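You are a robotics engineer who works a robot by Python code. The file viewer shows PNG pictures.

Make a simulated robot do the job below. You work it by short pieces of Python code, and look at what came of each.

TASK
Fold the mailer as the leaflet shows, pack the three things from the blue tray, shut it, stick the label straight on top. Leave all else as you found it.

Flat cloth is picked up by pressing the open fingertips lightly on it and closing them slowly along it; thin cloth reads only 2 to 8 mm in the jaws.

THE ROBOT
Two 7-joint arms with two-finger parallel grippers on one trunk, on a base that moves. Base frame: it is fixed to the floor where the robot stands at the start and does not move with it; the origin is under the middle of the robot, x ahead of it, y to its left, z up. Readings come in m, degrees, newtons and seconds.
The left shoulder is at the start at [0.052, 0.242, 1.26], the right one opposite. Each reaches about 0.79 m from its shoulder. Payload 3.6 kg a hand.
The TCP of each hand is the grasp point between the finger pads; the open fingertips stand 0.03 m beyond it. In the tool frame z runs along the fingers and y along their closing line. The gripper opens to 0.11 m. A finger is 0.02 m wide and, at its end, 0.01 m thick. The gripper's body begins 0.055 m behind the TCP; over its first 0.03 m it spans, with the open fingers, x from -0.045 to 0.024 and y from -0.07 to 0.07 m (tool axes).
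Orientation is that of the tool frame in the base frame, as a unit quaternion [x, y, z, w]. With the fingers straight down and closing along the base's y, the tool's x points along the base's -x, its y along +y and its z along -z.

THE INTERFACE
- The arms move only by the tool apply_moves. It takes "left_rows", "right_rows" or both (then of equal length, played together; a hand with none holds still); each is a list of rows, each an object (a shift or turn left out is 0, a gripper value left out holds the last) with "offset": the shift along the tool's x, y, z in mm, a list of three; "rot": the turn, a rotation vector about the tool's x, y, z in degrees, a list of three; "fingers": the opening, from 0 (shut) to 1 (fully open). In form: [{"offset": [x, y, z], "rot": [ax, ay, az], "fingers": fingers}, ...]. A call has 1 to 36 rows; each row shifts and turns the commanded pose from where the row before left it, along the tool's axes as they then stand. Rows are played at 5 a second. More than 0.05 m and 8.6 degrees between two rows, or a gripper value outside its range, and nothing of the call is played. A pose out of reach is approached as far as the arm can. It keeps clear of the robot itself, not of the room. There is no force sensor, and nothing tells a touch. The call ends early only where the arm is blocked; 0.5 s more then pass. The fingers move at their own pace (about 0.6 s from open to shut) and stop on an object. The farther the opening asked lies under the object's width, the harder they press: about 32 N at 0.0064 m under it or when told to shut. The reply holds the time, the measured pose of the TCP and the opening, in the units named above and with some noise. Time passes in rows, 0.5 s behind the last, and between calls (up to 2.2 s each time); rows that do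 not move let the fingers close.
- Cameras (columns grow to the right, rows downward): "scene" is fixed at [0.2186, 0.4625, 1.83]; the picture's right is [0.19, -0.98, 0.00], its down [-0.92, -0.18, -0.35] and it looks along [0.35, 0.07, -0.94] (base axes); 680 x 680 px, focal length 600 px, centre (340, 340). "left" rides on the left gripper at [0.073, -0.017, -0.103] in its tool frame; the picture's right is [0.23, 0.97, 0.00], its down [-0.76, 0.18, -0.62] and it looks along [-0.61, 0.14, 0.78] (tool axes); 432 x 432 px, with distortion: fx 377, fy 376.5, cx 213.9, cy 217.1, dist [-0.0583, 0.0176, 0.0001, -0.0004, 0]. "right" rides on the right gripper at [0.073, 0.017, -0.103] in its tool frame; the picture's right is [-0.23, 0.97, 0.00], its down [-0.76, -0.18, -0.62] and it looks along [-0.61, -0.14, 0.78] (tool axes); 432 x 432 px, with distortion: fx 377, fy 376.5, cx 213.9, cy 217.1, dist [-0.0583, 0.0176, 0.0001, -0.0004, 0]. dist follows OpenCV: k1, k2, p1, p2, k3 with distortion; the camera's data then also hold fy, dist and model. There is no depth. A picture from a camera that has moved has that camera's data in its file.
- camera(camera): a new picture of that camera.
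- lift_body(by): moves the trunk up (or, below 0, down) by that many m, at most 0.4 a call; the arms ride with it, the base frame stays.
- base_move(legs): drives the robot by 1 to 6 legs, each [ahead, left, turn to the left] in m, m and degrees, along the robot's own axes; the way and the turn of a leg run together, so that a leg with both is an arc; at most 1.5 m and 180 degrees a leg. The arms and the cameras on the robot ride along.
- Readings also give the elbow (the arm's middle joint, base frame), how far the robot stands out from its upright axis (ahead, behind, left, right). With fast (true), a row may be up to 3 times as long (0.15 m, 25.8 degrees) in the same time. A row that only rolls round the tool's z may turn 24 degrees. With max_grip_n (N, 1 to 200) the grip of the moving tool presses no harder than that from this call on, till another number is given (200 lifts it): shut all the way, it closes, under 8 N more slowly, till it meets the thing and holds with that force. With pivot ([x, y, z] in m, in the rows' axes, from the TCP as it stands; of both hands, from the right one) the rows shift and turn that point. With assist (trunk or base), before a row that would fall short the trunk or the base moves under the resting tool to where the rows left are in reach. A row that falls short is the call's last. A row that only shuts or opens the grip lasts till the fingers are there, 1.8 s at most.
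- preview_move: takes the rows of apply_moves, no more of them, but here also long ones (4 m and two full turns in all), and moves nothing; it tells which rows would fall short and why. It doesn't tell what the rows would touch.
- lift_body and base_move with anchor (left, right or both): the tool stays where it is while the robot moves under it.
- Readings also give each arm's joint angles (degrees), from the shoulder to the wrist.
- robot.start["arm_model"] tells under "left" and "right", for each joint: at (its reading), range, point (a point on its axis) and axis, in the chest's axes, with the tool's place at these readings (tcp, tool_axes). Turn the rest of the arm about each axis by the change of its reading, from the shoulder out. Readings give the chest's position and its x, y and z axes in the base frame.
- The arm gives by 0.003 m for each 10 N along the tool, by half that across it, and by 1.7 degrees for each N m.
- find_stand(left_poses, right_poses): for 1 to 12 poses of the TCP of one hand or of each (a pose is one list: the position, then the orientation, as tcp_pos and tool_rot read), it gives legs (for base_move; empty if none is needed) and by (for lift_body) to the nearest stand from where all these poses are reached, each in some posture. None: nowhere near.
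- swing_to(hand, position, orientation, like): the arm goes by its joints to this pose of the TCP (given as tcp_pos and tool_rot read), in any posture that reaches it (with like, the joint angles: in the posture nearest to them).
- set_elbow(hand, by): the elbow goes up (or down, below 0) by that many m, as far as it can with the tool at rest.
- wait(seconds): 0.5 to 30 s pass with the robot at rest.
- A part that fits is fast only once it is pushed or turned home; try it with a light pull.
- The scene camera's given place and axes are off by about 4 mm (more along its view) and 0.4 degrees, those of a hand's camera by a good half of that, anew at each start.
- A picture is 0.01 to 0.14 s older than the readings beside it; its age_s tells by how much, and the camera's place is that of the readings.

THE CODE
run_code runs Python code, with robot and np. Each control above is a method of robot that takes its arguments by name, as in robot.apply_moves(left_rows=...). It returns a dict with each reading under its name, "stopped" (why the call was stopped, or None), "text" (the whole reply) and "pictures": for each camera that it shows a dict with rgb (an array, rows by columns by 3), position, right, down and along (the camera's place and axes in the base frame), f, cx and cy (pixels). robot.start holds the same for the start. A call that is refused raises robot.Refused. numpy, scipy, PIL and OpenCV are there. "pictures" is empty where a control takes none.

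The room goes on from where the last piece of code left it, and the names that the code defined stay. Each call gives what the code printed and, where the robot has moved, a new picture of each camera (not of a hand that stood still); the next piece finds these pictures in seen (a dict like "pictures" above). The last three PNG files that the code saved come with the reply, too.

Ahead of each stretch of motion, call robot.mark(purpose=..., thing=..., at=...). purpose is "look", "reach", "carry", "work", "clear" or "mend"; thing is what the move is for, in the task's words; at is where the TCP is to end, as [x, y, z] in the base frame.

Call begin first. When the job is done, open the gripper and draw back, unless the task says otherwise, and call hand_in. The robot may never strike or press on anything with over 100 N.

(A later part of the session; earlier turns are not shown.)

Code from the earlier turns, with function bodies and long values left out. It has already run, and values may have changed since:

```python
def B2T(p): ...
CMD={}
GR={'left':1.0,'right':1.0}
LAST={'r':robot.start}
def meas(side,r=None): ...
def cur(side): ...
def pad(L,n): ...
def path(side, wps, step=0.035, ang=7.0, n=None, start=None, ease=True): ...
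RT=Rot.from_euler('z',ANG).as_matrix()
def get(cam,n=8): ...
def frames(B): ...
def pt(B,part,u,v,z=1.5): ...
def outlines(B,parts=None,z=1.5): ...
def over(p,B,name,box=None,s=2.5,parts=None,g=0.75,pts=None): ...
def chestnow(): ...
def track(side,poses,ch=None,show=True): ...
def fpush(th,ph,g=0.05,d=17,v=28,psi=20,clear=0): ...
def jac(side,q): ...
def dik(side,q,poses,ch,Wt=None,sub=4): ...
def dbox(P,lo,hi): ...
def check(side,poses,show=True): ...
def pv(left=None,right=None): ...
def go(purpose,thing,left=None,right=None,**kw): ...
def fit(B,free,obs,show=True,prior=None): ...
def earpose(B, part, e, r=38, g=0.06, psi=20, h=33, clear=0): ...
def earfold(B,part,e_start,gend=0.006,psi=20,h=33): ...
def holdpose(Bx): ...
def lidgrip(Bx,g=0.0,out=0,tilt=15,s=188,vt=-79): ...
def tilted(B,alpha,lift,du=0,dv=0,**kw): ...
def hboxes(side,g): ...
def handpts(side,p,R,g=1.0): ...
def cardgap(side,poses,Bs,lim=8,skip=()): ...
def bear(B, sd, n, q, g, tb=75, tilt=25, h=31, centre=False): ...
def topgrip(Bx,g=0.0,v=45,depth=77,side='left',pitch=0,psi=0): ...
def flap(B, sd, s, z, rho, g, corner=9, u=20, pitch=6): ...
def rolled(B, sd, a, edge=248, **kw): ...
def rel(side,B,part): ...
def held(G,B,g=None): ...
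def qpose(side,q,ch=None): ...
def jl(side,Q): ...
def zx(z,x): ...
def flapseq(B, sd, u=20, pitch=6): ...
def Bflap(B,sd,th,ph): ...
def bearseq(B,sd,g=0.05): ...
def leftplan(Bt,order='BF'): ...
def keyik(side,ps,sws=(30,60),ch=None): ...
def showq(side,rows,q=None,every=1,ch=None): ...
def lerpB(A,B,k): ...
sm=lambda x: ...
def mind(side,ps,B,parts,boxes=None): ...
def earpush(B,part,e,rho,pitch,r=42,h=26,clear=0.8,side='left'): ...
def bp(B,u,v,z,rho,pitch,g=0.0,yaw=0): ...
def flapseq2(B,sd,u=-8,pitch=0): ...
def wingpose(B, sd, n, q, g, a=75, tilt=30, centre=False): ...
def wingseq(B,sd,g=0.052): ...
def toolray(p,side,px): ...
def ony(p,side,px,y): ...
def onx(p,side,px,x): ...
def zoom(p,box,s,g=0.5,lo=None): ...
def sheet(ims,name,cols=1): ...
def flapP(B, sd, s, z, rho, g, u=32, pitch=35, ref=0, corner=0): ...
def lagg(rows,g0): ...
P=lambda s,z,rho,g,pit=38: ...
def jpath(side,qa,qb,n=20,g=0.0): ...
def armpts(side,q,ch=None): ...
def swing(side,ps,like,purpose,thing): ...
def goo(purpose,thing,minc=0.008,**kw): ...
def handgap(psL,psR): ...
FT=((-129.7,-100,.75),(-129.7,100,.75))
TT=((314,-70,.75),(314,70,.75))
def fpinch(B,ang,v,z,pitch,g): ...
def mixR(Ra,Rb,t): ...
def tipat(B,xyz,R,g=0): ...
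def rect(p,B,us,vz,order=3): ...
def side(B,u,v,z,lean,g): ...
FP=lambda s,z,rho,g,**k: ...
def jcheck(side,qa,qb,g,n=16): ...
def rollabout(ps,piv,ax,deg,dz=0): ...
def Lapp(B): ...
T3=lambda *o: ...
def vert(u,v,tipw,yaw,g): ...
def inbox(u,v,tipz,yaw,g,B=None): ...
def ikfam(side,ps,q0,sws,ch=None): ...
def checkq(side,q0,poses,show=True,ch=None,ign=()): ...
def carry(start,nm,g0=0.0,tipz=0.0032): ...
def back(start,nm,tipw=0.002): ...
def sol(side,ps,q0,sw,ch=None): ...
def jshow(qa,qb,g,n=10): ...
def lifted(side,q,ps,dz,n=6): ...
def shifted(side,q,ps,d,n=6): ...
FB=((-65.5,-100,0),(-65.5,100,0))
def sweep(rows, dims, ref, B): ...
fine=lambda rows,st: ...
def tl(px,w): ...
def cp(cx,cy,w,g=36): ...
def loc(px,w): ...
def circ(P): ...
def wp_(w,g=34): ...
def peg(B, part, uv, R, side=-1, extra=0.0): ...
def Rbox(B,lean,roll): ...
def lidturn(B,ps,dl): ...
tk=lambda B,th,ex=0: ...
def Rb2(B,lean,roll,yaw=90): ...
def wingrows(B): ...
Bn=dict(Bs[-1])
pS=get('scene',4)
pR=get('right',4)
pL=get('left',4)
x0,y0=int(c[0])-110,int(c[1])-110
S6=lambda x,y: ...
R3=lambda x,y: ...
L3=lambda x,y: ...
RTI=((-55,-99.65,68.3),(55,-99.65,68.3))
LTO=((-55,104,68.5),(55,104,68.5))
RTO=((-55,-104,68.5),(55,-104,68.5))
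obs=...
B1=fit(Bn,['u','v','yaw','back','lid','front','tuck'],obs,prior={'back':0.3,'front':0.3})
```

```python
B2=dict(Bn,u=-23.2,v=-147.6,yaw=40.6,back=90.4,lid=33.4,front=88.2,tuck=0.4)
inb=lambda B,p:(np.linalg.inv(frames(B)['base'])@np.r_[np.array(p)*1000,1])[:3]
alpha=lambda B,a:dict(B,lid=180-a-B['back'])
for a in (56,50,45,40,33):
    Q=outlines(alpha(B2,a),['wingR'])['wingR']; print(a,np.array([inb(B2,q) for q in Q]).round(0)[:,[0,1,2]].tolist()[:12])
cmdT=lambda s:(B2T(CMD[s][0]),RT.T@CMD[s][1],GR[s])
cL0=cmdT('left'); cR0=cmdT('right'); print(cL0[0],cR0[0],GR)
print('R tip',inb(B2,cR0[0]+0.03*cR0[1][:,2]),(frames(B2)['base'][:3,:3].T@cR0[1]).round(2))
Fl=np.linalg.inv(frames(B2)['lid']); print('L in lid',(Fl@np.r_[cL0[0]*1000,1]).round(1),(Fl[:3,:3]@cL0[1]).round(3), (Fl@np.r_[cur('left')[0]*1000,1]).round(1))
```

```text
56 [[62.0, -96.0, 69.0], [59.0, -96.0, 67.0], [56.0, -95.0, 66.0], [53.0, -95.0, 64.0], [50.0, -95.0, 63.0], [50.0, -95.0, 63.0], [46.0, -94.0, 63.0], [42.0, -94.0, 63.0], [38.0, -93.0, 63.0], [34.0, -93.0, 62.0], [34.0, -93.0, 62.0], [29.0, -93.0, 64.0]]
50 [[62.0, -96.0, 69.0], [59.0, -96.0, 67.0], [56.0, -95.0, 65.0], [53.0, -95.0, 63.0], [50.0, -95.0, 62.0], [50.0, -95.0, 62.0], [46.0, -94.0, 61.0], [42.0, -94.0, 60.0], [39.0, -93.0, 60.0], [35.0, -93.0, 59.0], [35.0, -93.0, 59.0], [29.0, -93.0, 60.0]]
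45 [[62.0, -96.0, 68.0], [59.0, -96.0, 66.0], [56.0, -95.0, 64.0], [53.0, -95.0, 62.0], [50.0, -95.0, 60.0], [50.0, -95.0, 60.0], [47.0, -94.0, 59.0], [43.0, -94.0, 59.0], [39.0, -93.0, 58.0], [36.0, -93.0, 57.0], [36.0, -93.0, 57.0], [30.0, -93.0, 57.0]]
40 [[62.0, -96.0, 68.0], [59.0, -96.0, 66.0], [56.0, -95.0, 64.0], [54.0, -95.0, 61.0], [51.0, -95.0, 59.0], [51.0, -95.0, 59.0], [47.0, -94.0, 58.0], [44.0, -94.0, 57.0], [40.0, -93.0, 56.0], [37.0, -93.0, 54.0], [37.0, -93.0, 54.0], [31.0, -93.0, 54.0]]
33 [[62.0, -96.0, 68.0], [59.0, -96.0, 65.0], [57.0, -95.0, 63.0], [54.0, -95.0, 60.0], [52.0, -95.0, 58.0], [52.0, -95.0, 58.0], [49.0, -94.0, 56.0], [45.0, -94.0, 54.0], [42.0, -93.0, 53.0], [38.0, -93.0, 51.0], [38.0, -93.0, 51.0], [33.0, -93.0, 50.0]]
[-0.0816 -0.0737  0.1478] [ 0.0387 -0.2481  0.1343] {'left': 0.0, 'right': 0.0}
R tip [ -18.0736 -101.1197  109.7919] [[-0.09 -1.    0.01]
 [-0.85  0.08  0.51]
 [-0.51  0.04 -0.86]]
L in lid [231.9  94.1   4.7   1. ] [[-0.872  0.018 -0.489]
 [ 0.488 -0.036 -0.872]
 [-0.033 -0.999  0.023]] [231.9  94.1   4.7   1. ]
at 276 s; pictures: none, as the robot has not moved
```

```python
Rt_=Rb2(B2,0,15,86); B33=alpha(B2,33)
tk=lambda B,th,ex=0:peg(dict(B,tuck=th),'tuck',(254+np.interp(th,[0,104],[40,28]),45),Rt_,extra=ex)
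wp=[tipat(B2,(-35,-126,145),Rb2(B2,19,0,86)),tipat(B2,(-50,-114,198),Rb2(B2,11,3,86)),tipat(B2,(-62,-20,198),Rb2(B2,3,10,86)),tk(B33,0,0.006)]
Dr=[cR0]+path('right',wp,step=0.04,start=cR0)
als=[53,49.5,46,42.5,39,36,34,33]
Dl=[lidturn(B2,cL0,56.2-a) for a in als]; DB=[alpha(B2,a) for a in als]
print(len(Dr)); cardgap('right',Dr,DB); cardgap('left',Dl,DB,skip=('lid','wingL'))
print([handgap(a,b) for a,b in zip(pad(Dl,len(Dr)),Dr)])
qR=checkq('right',LAST['r']['right_joint angles'],Dr); qL=checkq('left',LAST['r']['left_joint angles'],Dl)
ths=(0,12,26,42,58,74,88,98,104)
Er=[tk(B33,t) for t in ths]; EB=[dict(B33,tuck=t) for t in ths]
print('E'); cardgap('right',Er,EB); print([handgap(Dl[-1],b) for b in Er]); checkq('right',qR,Er)
for t,p in zip(ths,Er): print(t,inb(B2,p[0]+0.03*p[1][:,2]).round(0),inb(B2,pt(dict(B33,tuck=t),'tuck',314,45,0.75)).round(0))
print(inb(B2,pt(B33,'lid',254,45,0.75)))
```

```text
11
   right ('f+', 'wingR') [(0, 0.1), (1, 6.3)]
   right ('f-', 'wingR') [(0, 0.2), (1, 6.2)]
[(158, ('f-', 'f+')), (164, ('f-', 'f-')), (176, ('f-', 'f-')), (182, ('f+', 'f-')), (186, ('f+', 'f-')), (175, ('f+', 'f-')), (146, ('f+', 'f-')), (117, ('f+', 'f-')), (95, ('f+', 'f-')), (70, ('F+', 'f-')), (58, ('F+', 'f-'))]
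  n 11 {} lim (4, 14) end [  62   28  -67  129  110 -142   49] sw 62 E [-0.01 -0.43  0.28]
  n 8 {} lim (2, 24) end [  3   2 -25 110  62 -55 -94] sw 2 E [-0.55 -0.06  0.12]
E
   right ('f+', 'tuck') [(0, 2.3), (1, 2.2), (2, 1.8), (3, 1.4), (4, 3.0), (5, 5.6), (6, 7.5)]
   right ('f-', 'tuck') [(1, 7.0), (2, 5.2), (3, 2.4), (4, 1.5), (5, 2.0), (6, 2.3), (7, 2.3), (8, 2.3)]
[(58, ('F+', 'f-')), (57, ('F+', 'f-')), (54, ('f+', 'f-')), (48, ('f-', 'f-')), (42, ('f-', 'f-')), (37, ('f-', 'f-')), (32, ('f-', 'f-')), (29, ('f-', 'f-')), (27, ('f-', 'f-'))]
  n 9 {} lim (4, 14) end [  49   27  -63  125   93 -138   36] sw 54 E [-0.05 -0.45  0.23]
0 [-69.  45. 163.] [-91.  45. 167.]
12 [-74.  45. 155.] [-96.  45. 156.]
26 [-76.  45. 144.] [-100.   45.  141.]
42 [-75.  45. 131.] [-100.   45.  125.]
58 [-72.  45. 123.] [-95.  45. 109.]
74 [-68.  45. 118.] [-86.  45.  95.]
88 [-64.  45. 114.] [-75.  45.  85.]
98 [-61.  45. 112.] [-66.  45.  80.]
104 [-59.  45. 111.] [-60.  45.  77.]
[-40.2545  45.     134.0836]
at 276 s; pictures: none, as the robot has not moved
```

```python
r=goo('work','mailer lid and tuck',left=Dl,right=Dr)
pS=get('scene',3); pR=get('right',3); pL=get('left',3)
over(pS,B33,'a.png',(210,270,390,440),6,g=0.6); over(pR,B33,'b.png',(0,0,432,330),2.4,g=0.7); over(pL,B33,'c.png',(0,0,432,330),2.4,g=0.5)
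```

```text
left {} q min [  3   1 -25 109  62 -75 -94] max [ 13   2 -23 111  68 -55 -63] end elbow [-0.55 -0.06  0.12]
right {'leaf3': (0.056, 0, 39), 'leaf4': (0.055, 0, 10)} q min [  31   28  -67  100  110 -142  -18] max [  63   51  -19  130  128 -123   49] end elbow [-0.01 -0.43  0.28]
11 rows: every row is in reach
t 278.3 stopped: None
  left tcp [-0.1003 -0.0927  0.1186] err mm [ 2.3 -1.   1.1] deg [ 0.1 -0.1  0.3] w 0.0056 elbow [-0.545 -0.061  0.117] q [  3   2 -25 110  62 -56 -94]
  right tcp [-0.1087 -0.1615  0.1962] err mm [-0.4 -0.2  0. ] deg [ 0.1 -0.2 -0.2] w 0.0 elbow [-0.008 -0.432  0.292] q [  64   29  -69  129  108 -139   47]
at 278 s; pictures: scene, right, left, a.png, b.png, c.png
```

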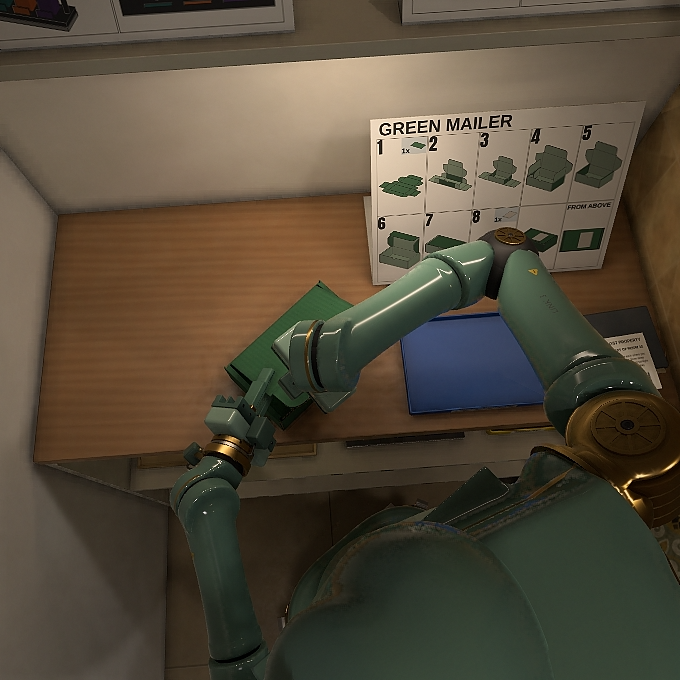

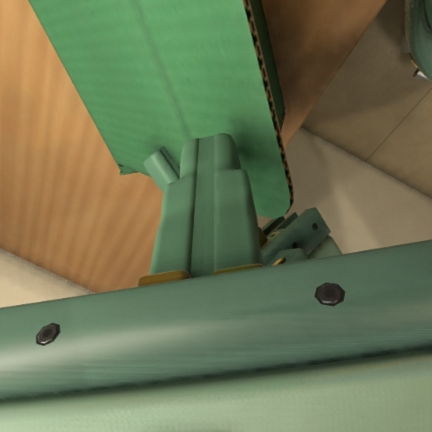

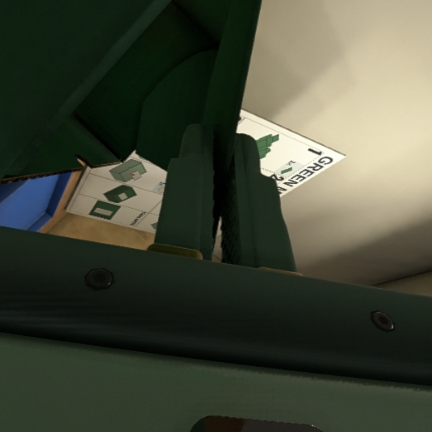

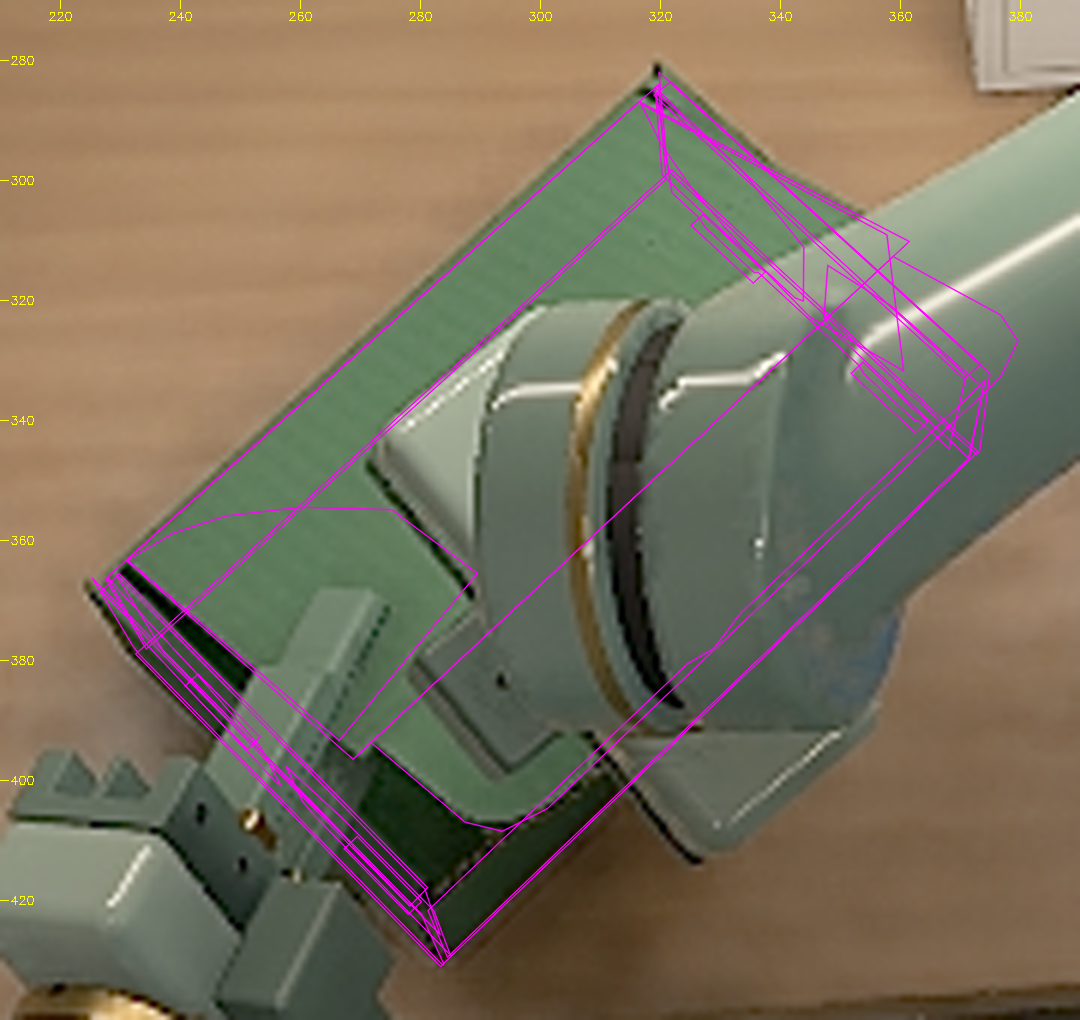

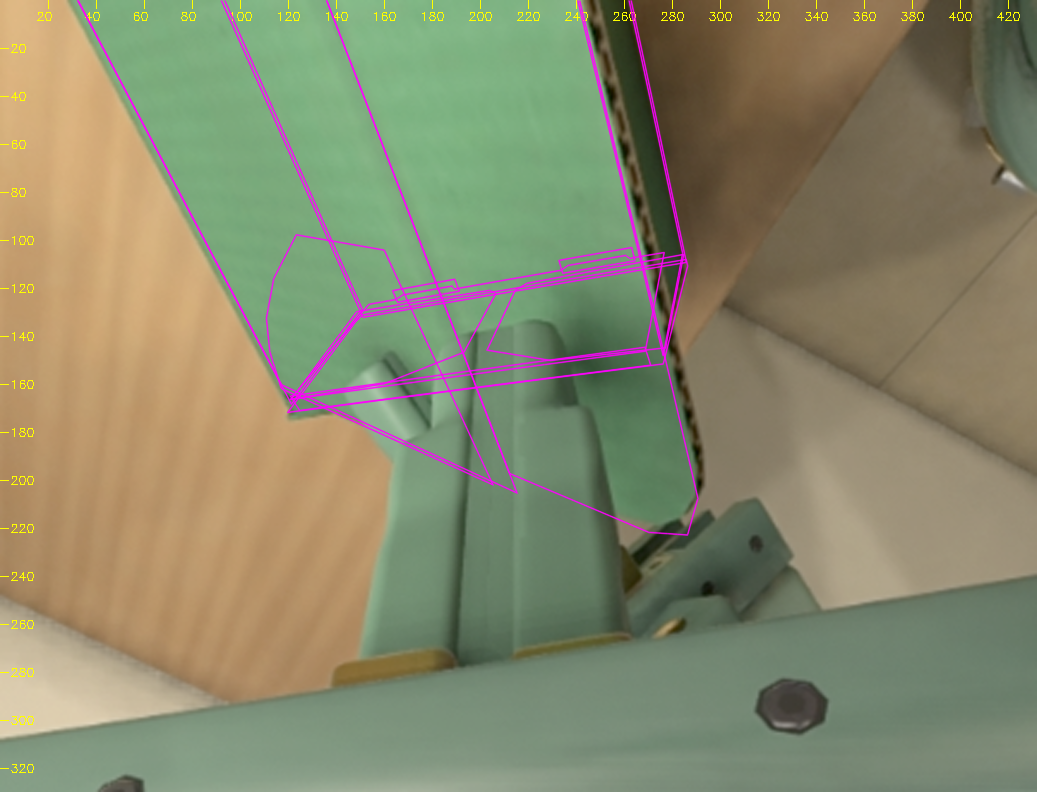

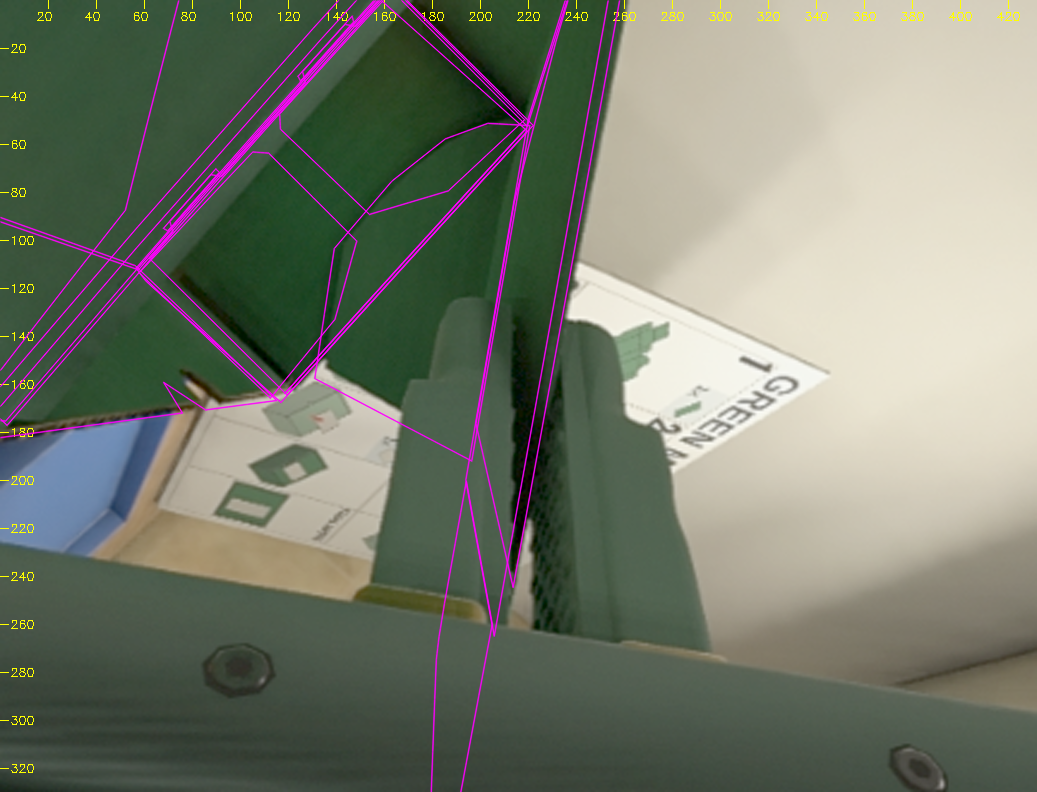

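```python
over(pS,None,'a.png',(210,270,390,440),6,g=0.6); over(pR,None,'b.png',(0,0,340,270),3.2,g=0.7); over(pL,None,'c.png',(0,0,300,240),3.5,g=0.4)
```

```text
at 278 s; pictures: a.png, b.png, c.png
```

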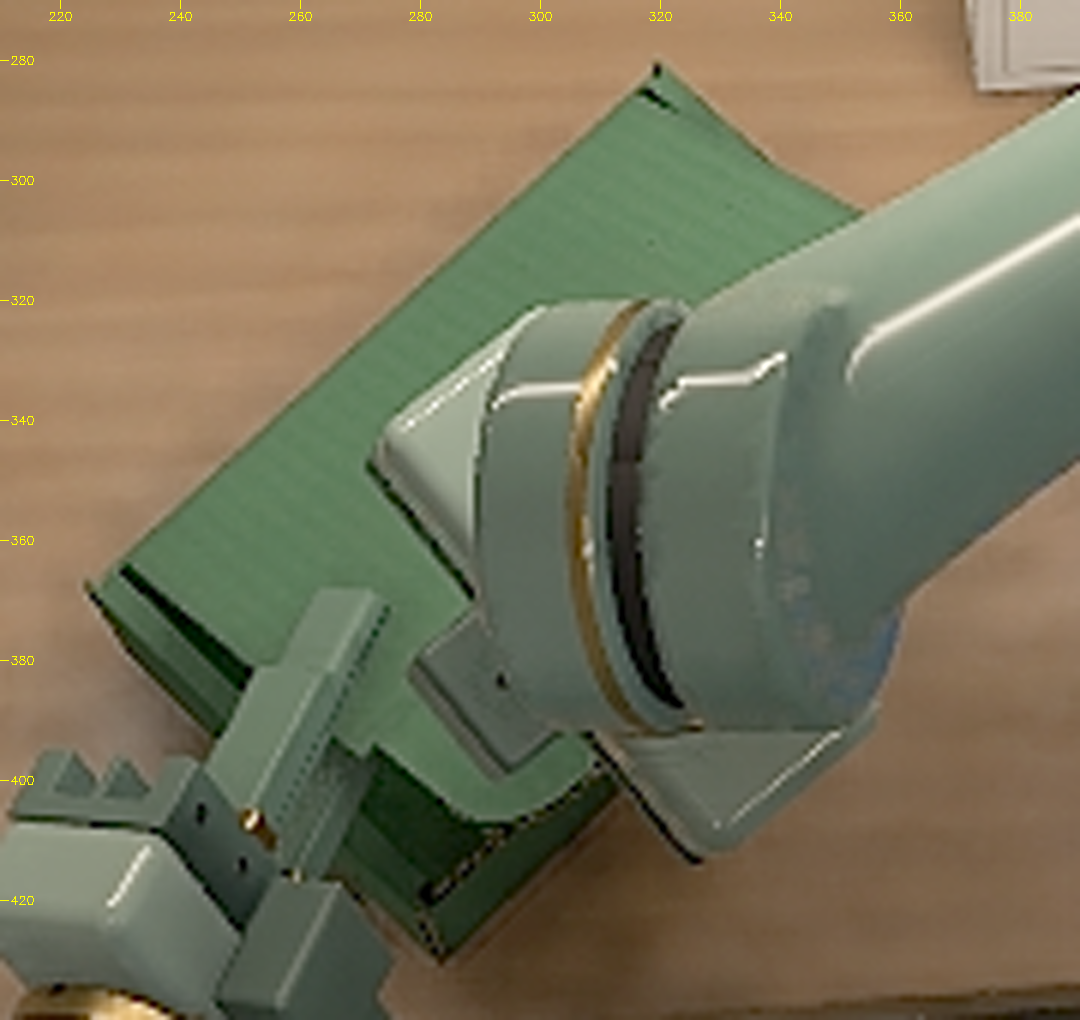

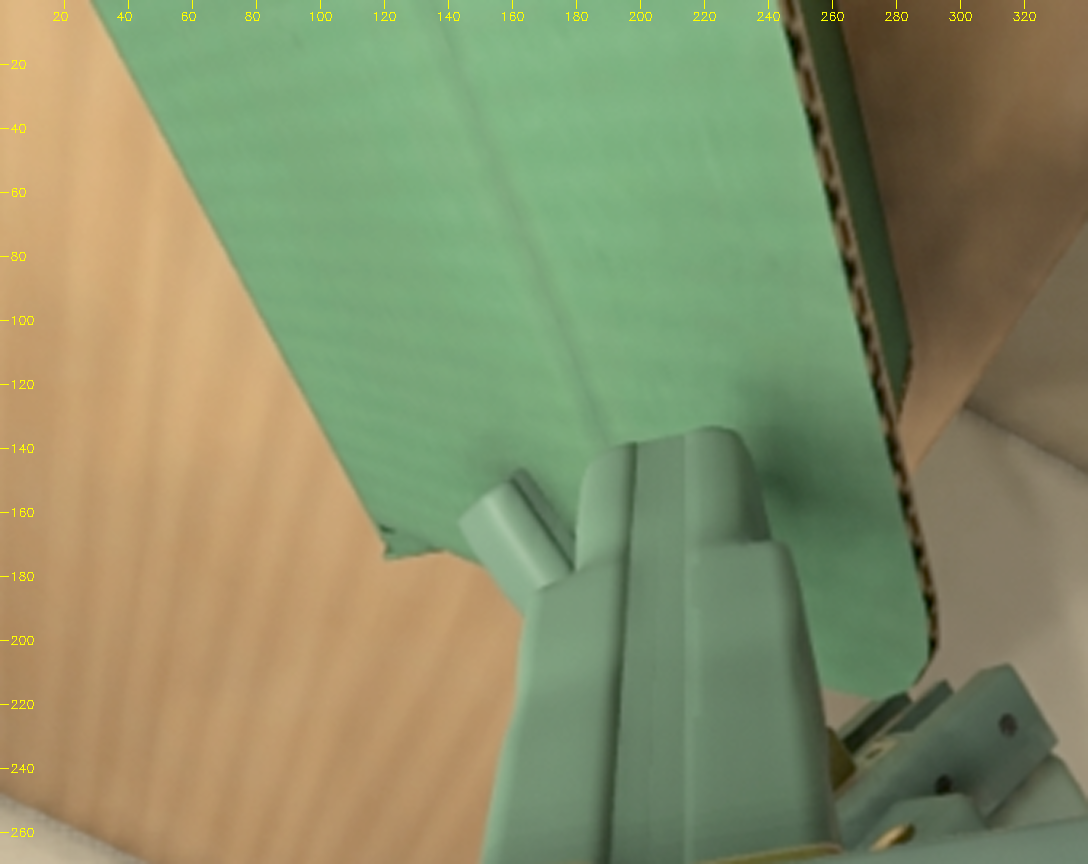

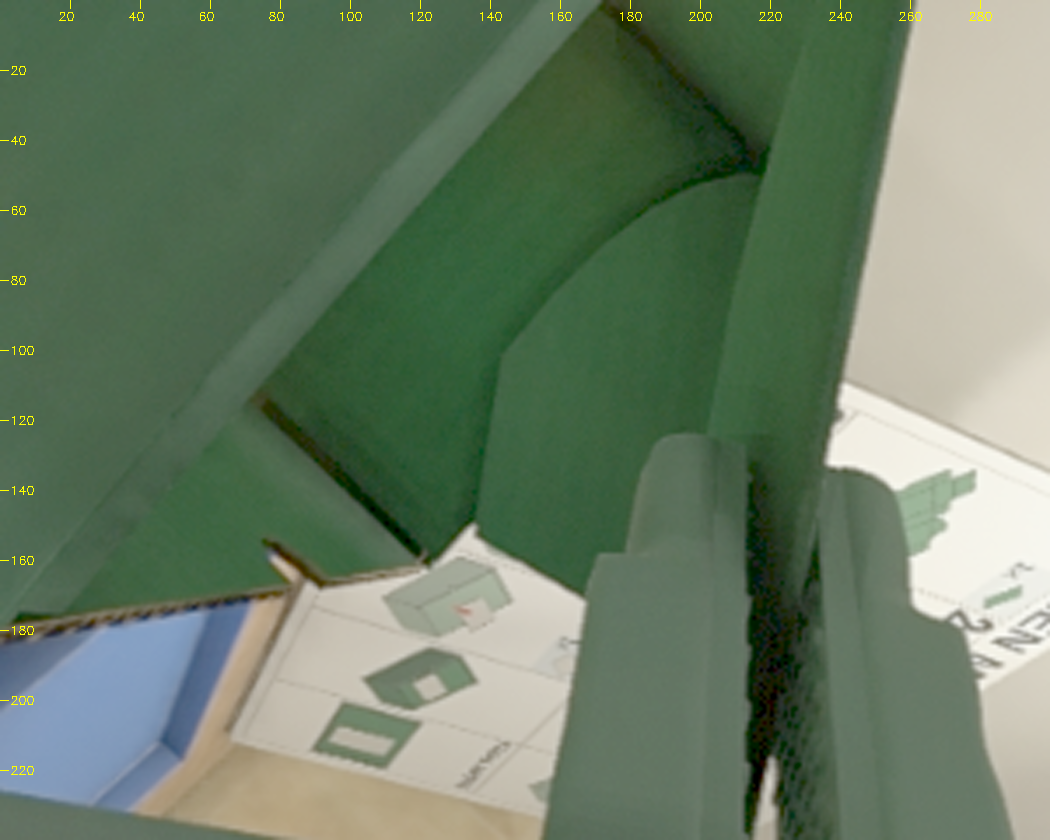

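```python
TCo=((254,-90,-0.6),(254,90,-0.6)); LCo=((130,-100,-0.6),(130,100,-0.6)); LCs=((130,-100,-0.4),(130,100,-0.4))
obs=[(pS,'front',FT,S6(*q)) for q in ((440,888),(490,840))]+[(pS,'base',FB,S6(*q)) for q in ((470,938),(600,812))]+[(pS,'back',LCo,S6(*q)) for q in ((110,567),(380,321),(640,82))]
obs+=[(pS,'base',((-55,109,0),(55,109,0)),S6(*q)) for q in ((140,668),(400,925))]+[(pS,'base',((-55,-109,67),(55,-109,67)),S6(*q)) for q in ((690,90),(760,153))]
obs+=[(pR,'tuck',TT,R3(*q)) for q in ((790,10),(850,250),(905,490))]+[(pR,'lid',TCo,R3(*q)) for q in ((440,30),(520,230),(598,430))]+[(pR,'back',LCo,R3(*q)) for q in ((100,15),(240,270),(370,505))]
obs+=[(pR,'base',FB,R3(*q)) for q in ((845,30),(908,330))]
obs+=[(pL,'front',FT,L3(*q)) for q in ((20,634),(150,613),(280,593),(340,580),(415,567))]+[(pL,'base',RTO,L3(*q)) for q in ((440,556),(468,527))]
obs+=[(pL,'base',((-55,99.65,68.3),(55,99.65,68.3)),L3(*q)) for q in ((560,48),(260,378),(80,600))]+[(pL,'lid',((130,-97,-0.6),(254,-97,-0.6)),L3(*q)) for q in ()]
B3=fit(B33,['u','v','yaw','back','lid','front','tuck'],obs,prior={'back':0.3,'front':0.3,'tuck':2}); print(180-B3['back']-B3['lid'])
B3b=fit(B33,['u','v','yaw','back','lid','front','tuck','pit','rol','w'],obs,prior={'back':0.3,'front':0.3,'tuck':2,'pit':0.3,'rol':0.3,'w':0.3}); print(180-B3b['back']-B3b['lid'])
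for Bx in (B33,B3,B3b): print([ (pt(Bx,'lid',254,v,0.75)*1000).round(1) for v in (90,45,-90)],[(pt(Bx,'front',-129.7,v,0.75)*1000).round(1) for v in (90,-90)])
over(pS,B3b,'a.png',(210,270,390,440),6,g=0.6); over(pR,B3b,'b.png',(0,0,340,270),3.2,g=0.7); over(pL,B3b,'c.png',(0,0,300,240),3.5,g=0.4)
```

```text
{'u': -18.27, 'v': -148.47, 'yaw': 41.65, 'back': 92.99, 'lid': 54.66, 'front': 87.99, 'tuck': 0.82} res [ 1.   0.9  0.1 -0.3  0.6  0.2  0.  -1.9 -2.  -1.4 -1.6 -0.8 -0.6  0.7 -0.   0.3  1.3 -0.2 -0.3 -0.4 -0.5  1.2 -0.6 -0.4 -0.5  0.6  1.  -0.6 -0.2  2.4  0.9
  2.8]
32.35000000000001
{'u': -20.76, 'v': -146.28, 'yaw': 41.45, 'back': 93.23, 'lid': 54.41, 'front': 89.33, 'tuck': 0.73, 'pit': 0.08, 'rol': 0.47, 'w': -0.5} res [-0.2 -0.2 -0.1 -0.3  0.5  0.4  0.6 -0.2 -0.1  0.1 -0.1 -0.4 -0.6  0.4  0.2  0.2  0.6  0.1 -0.5 -1.2 -0.4  0.8  0.3 -0.  -0.5  0.2  0.4 -0.1  0.3  0.4 -1.2
  0.8]
32.36
[array([-112.3, -105.5,  132.9]), array([ -83. , -139.6,  132.9]), array([   4.8, -242.1,  132.9])] [array([-132.1, -122.4,   65. ]), array([ -14.9, -259.1,   65. ])]
[array([-110.9, -110.5,  131.6]), array([ -81. , -144.1,  131.6]), array([   8.7, -245. ,  131.6])] [array([-127.8, -125.4,   65. ]), array([  -8.1, -259.9,   65. ])]
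[array([-112.6, -108.8,  133.1]), array([ -82.9, -142.5,  132.7]), array([   6.5, -243.7,  131.6])] [array([-128.6, -122.2,   66.6]), array([  -9.5, -257.1,   65.1])]
at 278 s; pictures: a.png, b.png, c.png
```

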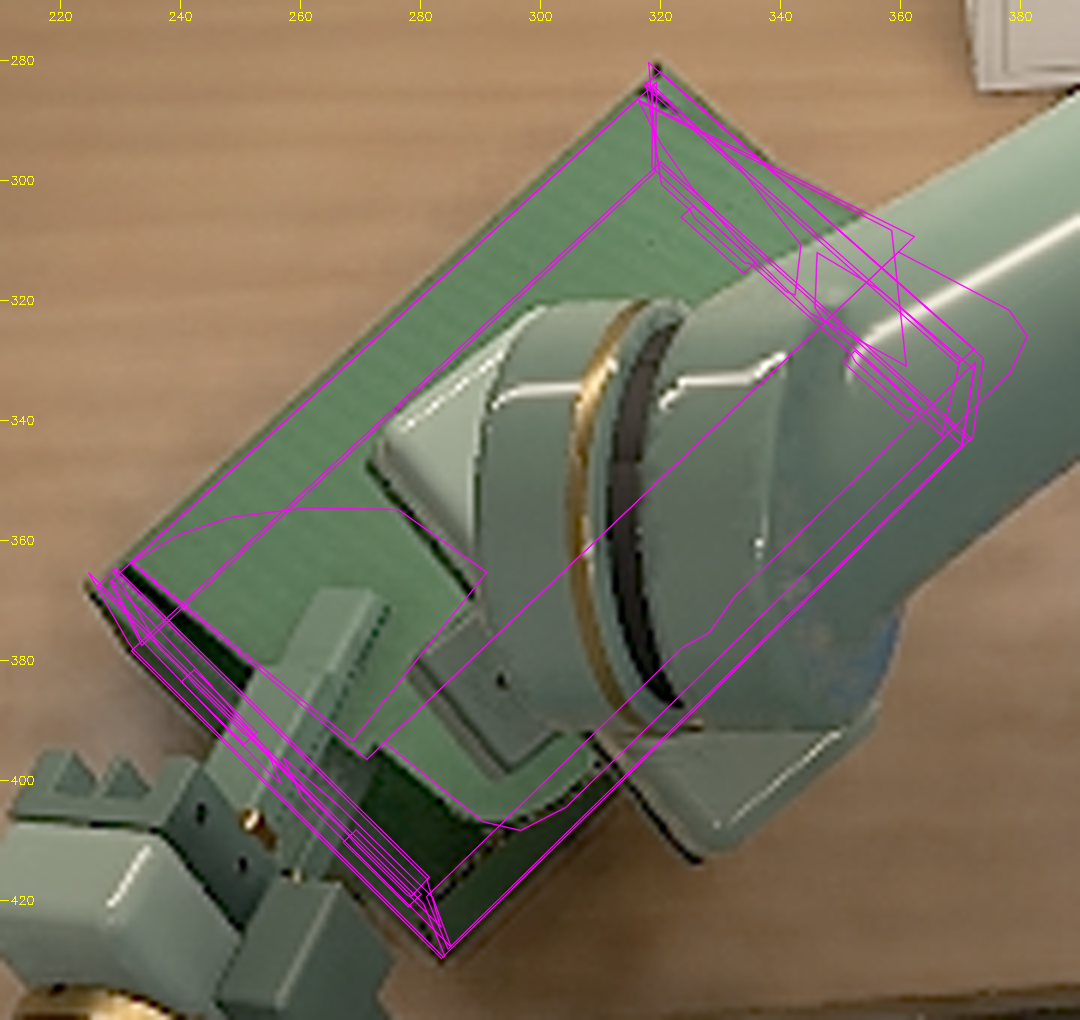

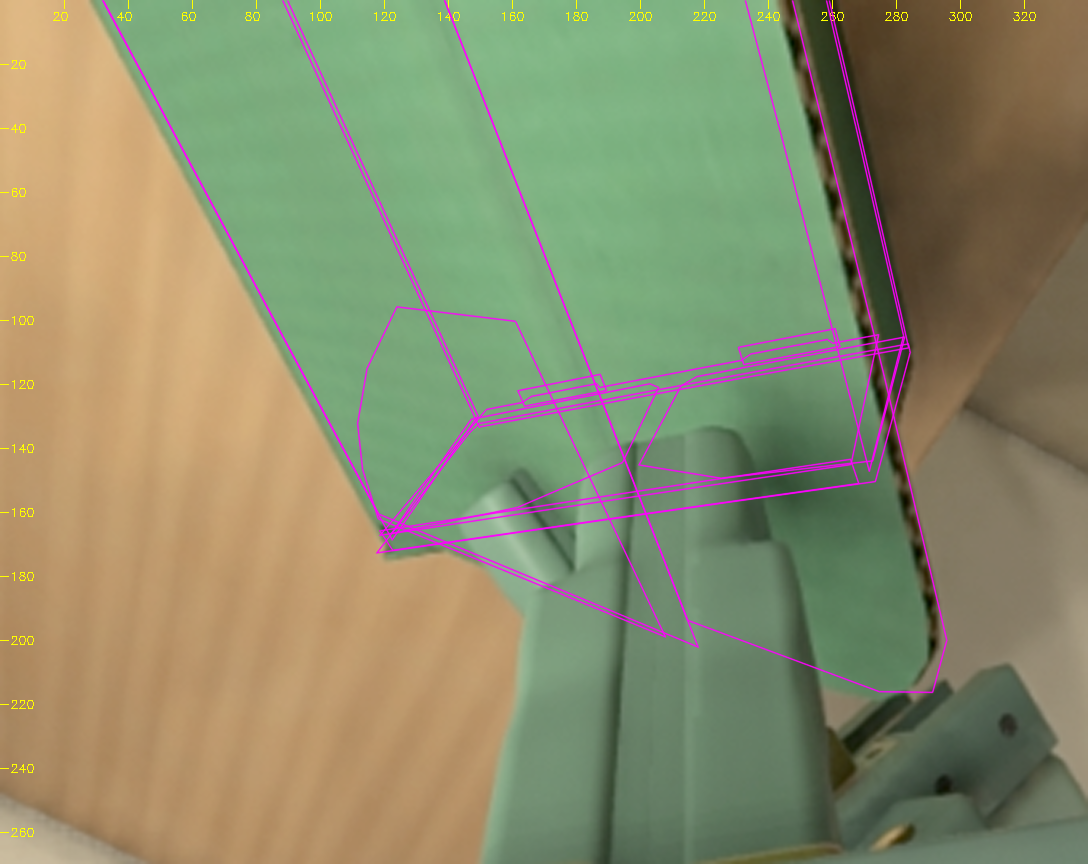

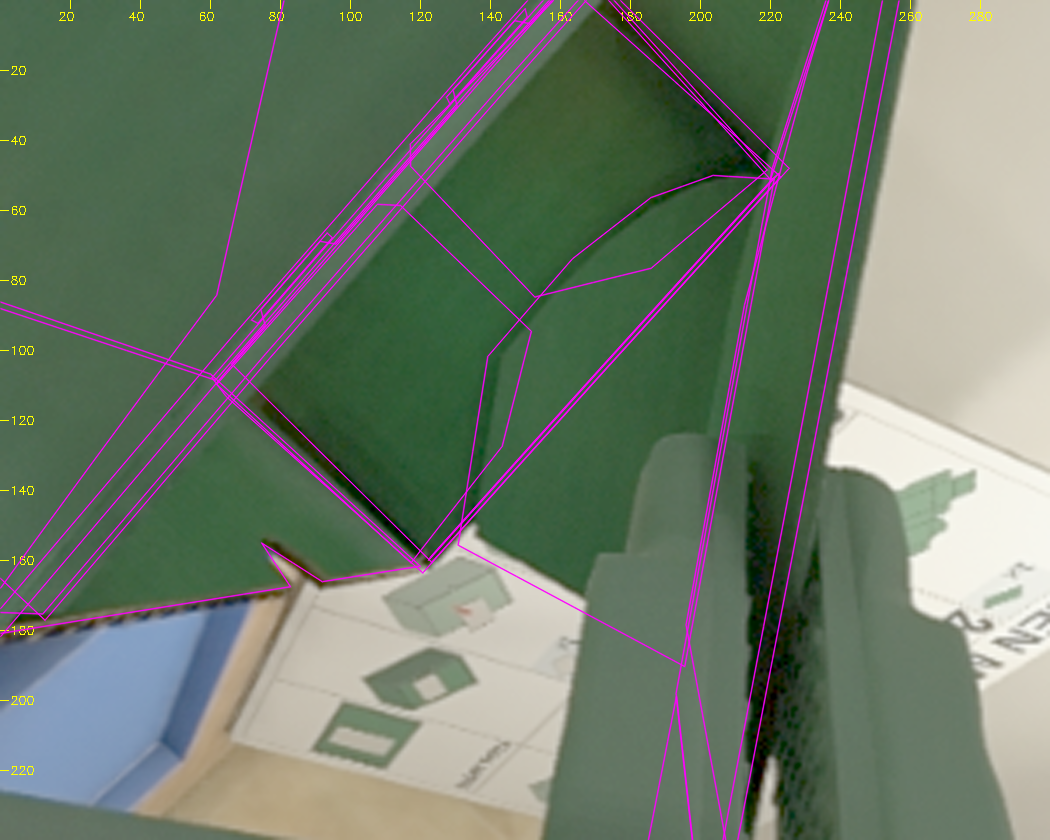

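```python
B3=dict(B3b,wingR=92,rol=0.25,w=-0.8,pit=0.0)
ths=(0,12,26,42,58,74,88,100,108,112)
Er=[tk(B3,t) for t in ths]; EB=[dict(B3,tuck=t) for t in ths]
cardgap('right',Er,EB); print([handgap(Dl[-1],b)[0] for b in Er])
for t,p in list(zip(ths,Er))[-3:]: print(t,inb(B3,p[0]+0.03*p[1][:,2]).round(0),inb(B3,pt(dict(B3,tuck=t),'tuck',314,45,0.75)).round(0))
r=goo('work','mailer tuck',right=Er)
pS=get('scene',3); pR=get('right',3); pL=get('left',3); B4=EB[-1]
over(pS,B4,'a.png',(210,270,390,440),6,g=0.6); over(pR,B4,'b.png',(0,0,340,270),3.2,g=0.6); over(pL,B4,'c.png',(0,0,300,270),3.5,g=0.4)
```

```text
right ('f+', 'tuck') [(0, 2.3), (1, 2.2), (2, 1.8), (3, 1.4), (4, 3.1), (5, 5.6), (6, 7.5)]
   right ('f-', 'tuck') [(1, 6.9), (2, 5.0), (3, 2.3), (4, 1.5), (5, 2.0), (6, 2.3), (7, 2.3), (8, 2.1), (9, 2.0)]
   right ('F-', 'lid') [(9, 7.1)]
   right ('F-', 'tuck') [(9, 7.1)]
[60, 59, 56, 50, 44, 39, 35, 31, 28, 27]
100 [-64.  45. 110.] [-67.  45.  77.]
108 [-61.  45. 108.] [-59.  45.  75.]
112 [-60.  45. 107.] [-55.  45.  74.]
right {} q min [  51   28  -69  124   91 -138   34] max [  62   30  -66  131  107 -133   47] end elbow [-0.04 -0.45  0.24]
10 rows: every row is in reach
t 280.6 stopped: None
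  left tcp [-0.099  -0.0885  0.1181] err mm [3.5 3.2 0.6] deg [0.3 0.  1.1] w 0.0056 elbow [-0.543 -0.062  0.116] q [  3   1 -25 110  61 -55 -93]
  right tcp [-0.1034 -0.1581  0.1341] err mm [-2.4 -0.6 -1.5] deg [-0.3  0.3 -0. ] w 0.0 elbow [-0.036 -0.449  0.235] q [  51   29  -66  125   92 -133   35]
at 281 s; pictures: scene, right, left, a.png, b.png, c.png
```

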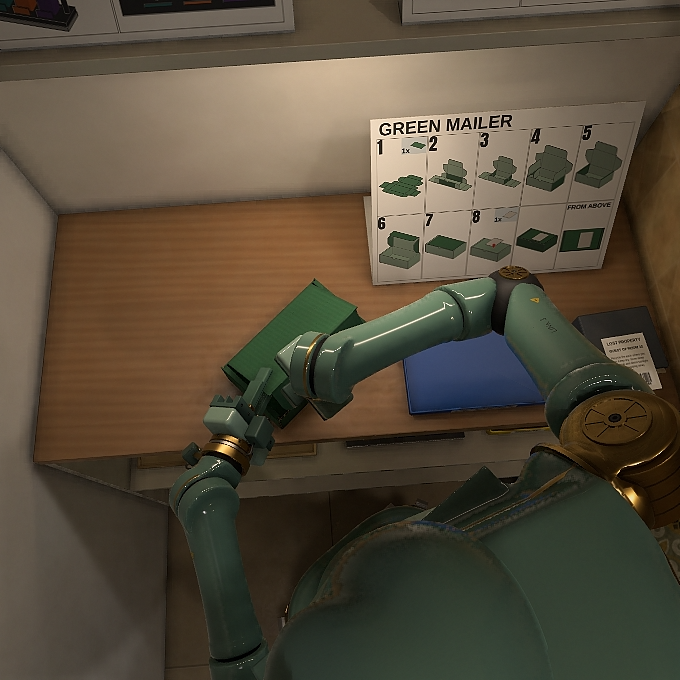

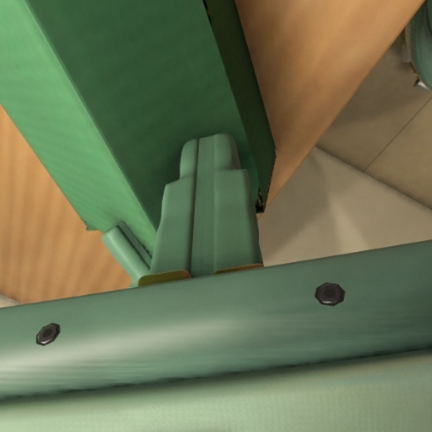

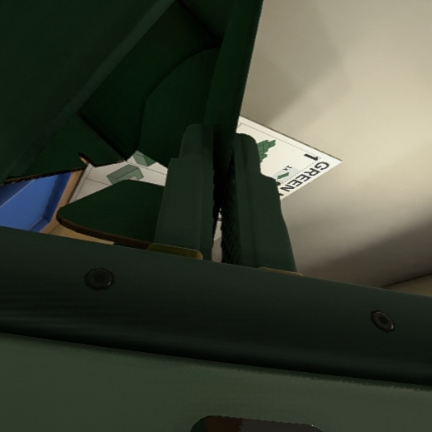

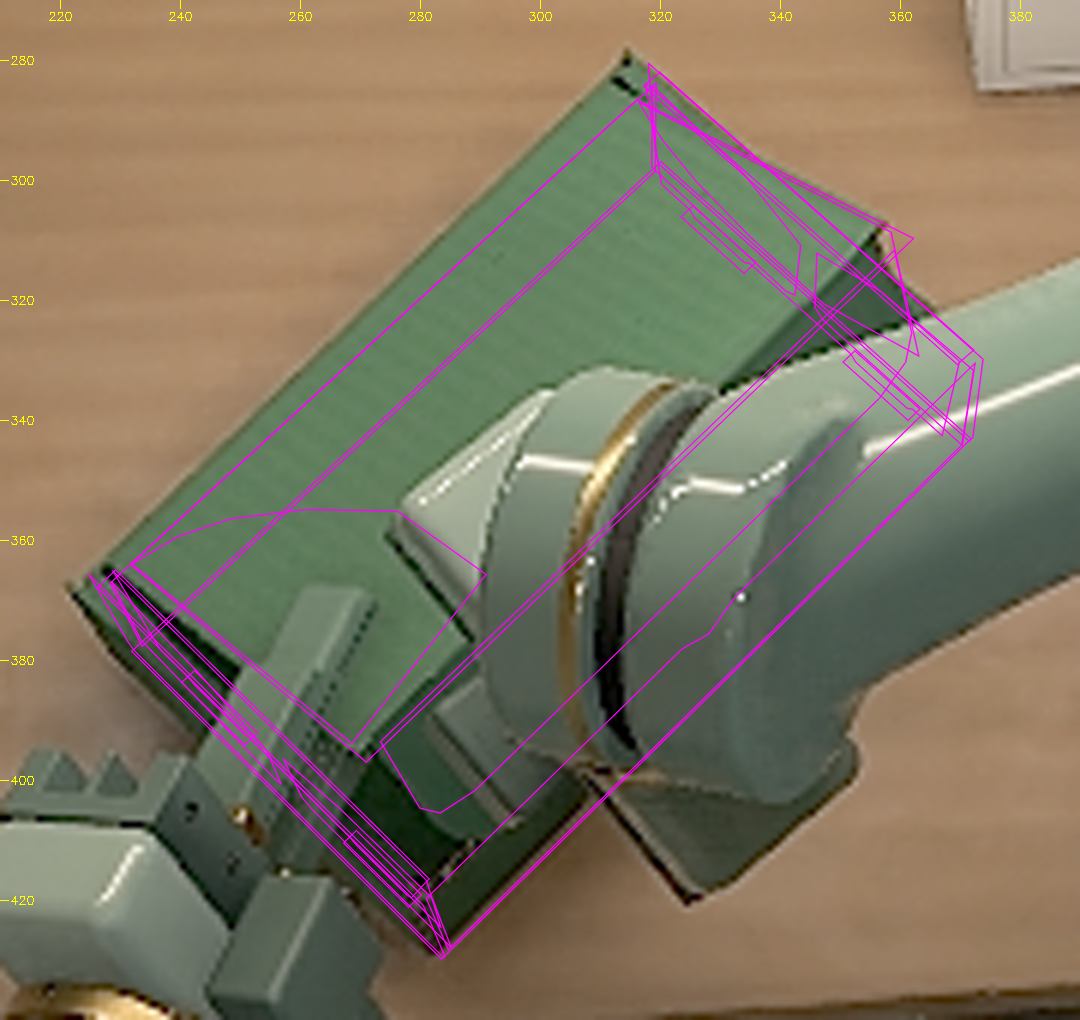

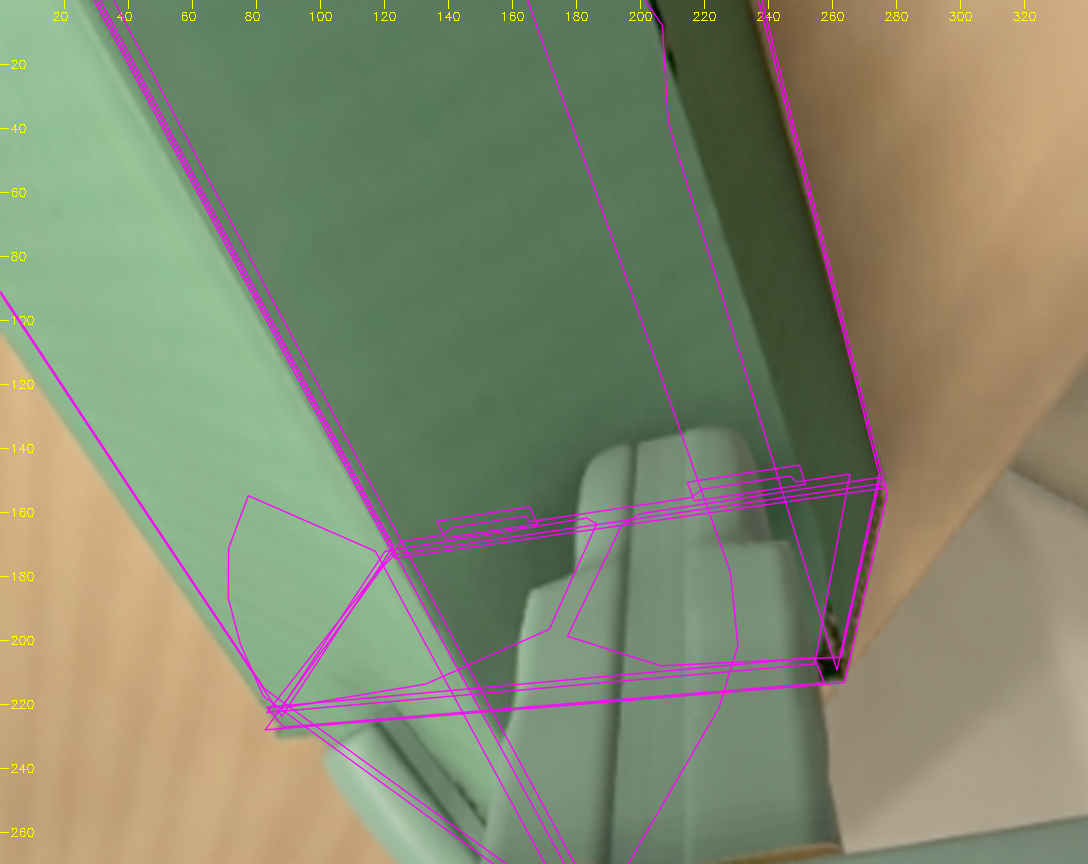

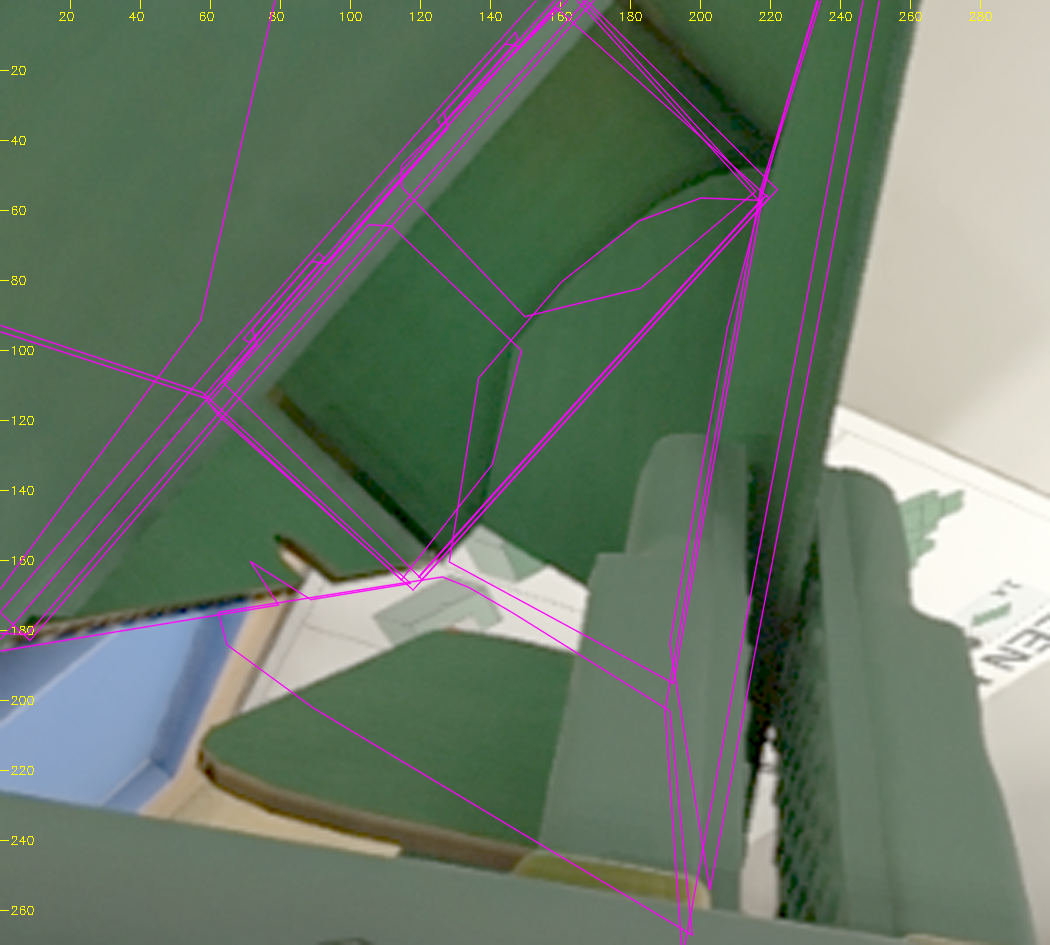

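```python
TTi=((314,-70,2.1),(314,70,2.1)); TTo=((314,-70,-0.6),(314,70,-0.6))
obs=[(pS,'base',FB,S6(*q)) for q in ((470,925),(580,815))]+[(pS,'back',LCo,S6(*q)) for q in ((90,570),(350,315),(610,68))]+[(pS,'lid',TCo,S6(*q)) for q in ((865,232),(370,735),(450,660))]
obs+=[(pS,'base',((-55,109,0),(55,109,0)),S6(*q)) for q in ((110,650),(400,925))]+[(pS,'base',((-55,-109,67),(55,-109,67)),S6(*q)) for q in ((660,80),(740,152))]
obs+=[(pR,'tuck',TTo,R3(*q)) for q in ((690,110),(760,340),(820,560))]+[(pR,'lid',TCo,R3(*q)) for q in ((100,30),(300,400))]+[(pR,'back',LCo,R3(*q)) for q in ((15,355),(260,705))]
obs+=[(pR,'base',FB,R3(*q)) for q in ((760,20),(875,470))]
obs+=[(pL,'front',FT,L3(*q)) for q in ((20,636),(150,615),(280,595),(345,578),(430,562))]+[(pL,'base',RTO,L3(*q)) for q in ((455,550),(478,528))]
obs+=[(pL,'base',((-55,99.65,68.3),(55,99.65,68.3)),L3(*q)) for q in ((565,48),(270,372),(90,595))]+[(pL,'tuck',TTi,L3(*q)) for q in ((390,645),(215,732))]
B4=fit(dict(B3,tuck=97),['u','v','yaw','back','lid','front','tuck','pit','rol','w'],obs,prior={'back':0.3,'front':0.3,'pit':0.3,'rol':0.3,'w':0.3}); print(180-B4['back']-B4['lid'])
over(pS,B4,'a.png',(210,270,390,440),6,g=0.6); over(pR,B4,'b.png',(0,0,340,270),3.2,g=0.6); over(pL,B4,'c.png',(0,0,300,270),3.5,g=0.4)
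pr=cur('right'); print('tip',inb(B4,pr[0]+0.03*pr[1][:,2]),'crease',inb(B4,pt(B4,'lid',254,45,0.75)),'tucktip',inb(B4,pt(B4,'tuck',314,45,0.75)),'front',inb(B4,pt(B4,'front',-129.7,45,0.75)))
print((tk(B4,B4['tuck'])[0]-pr[0])@frames(B4)['base'][:3,:3]*1000)
```

```text
{'u': -19.99, 'v': -142.28, 'yaw': 42.04, 'back': 93.15, 'lid': 55.91, 'front': 90.21, 'tuck': 92.51, 'pit': 0.37, 'rol': 0.42, 'w': -0.53} res [ 0.1  0.1  0.9  2.5  3.1  3.5  0.9  0.6  0.3  1.1 -0.2 -0.6  0.1  0.3  2.4 -2.  -1.1 -0.1 -1.3 -0.7  0.6 -0.1 -0.3 -0.7  1.   1.5  0.5  1.2  0.4 -1.7  0.1
 -0.3 -3.3]
30.939999999999998
tip [-63.2767  43.4713 106.3962] crease [-45.7713  45.     130.204 ] tucktip [-74.3364  45.      77.44  ] front [-63.9599  45.      66.2496]
[-4.307   1.5287  2.269 ]
at 281 s; pictures: a.png, b.png, c.png
```

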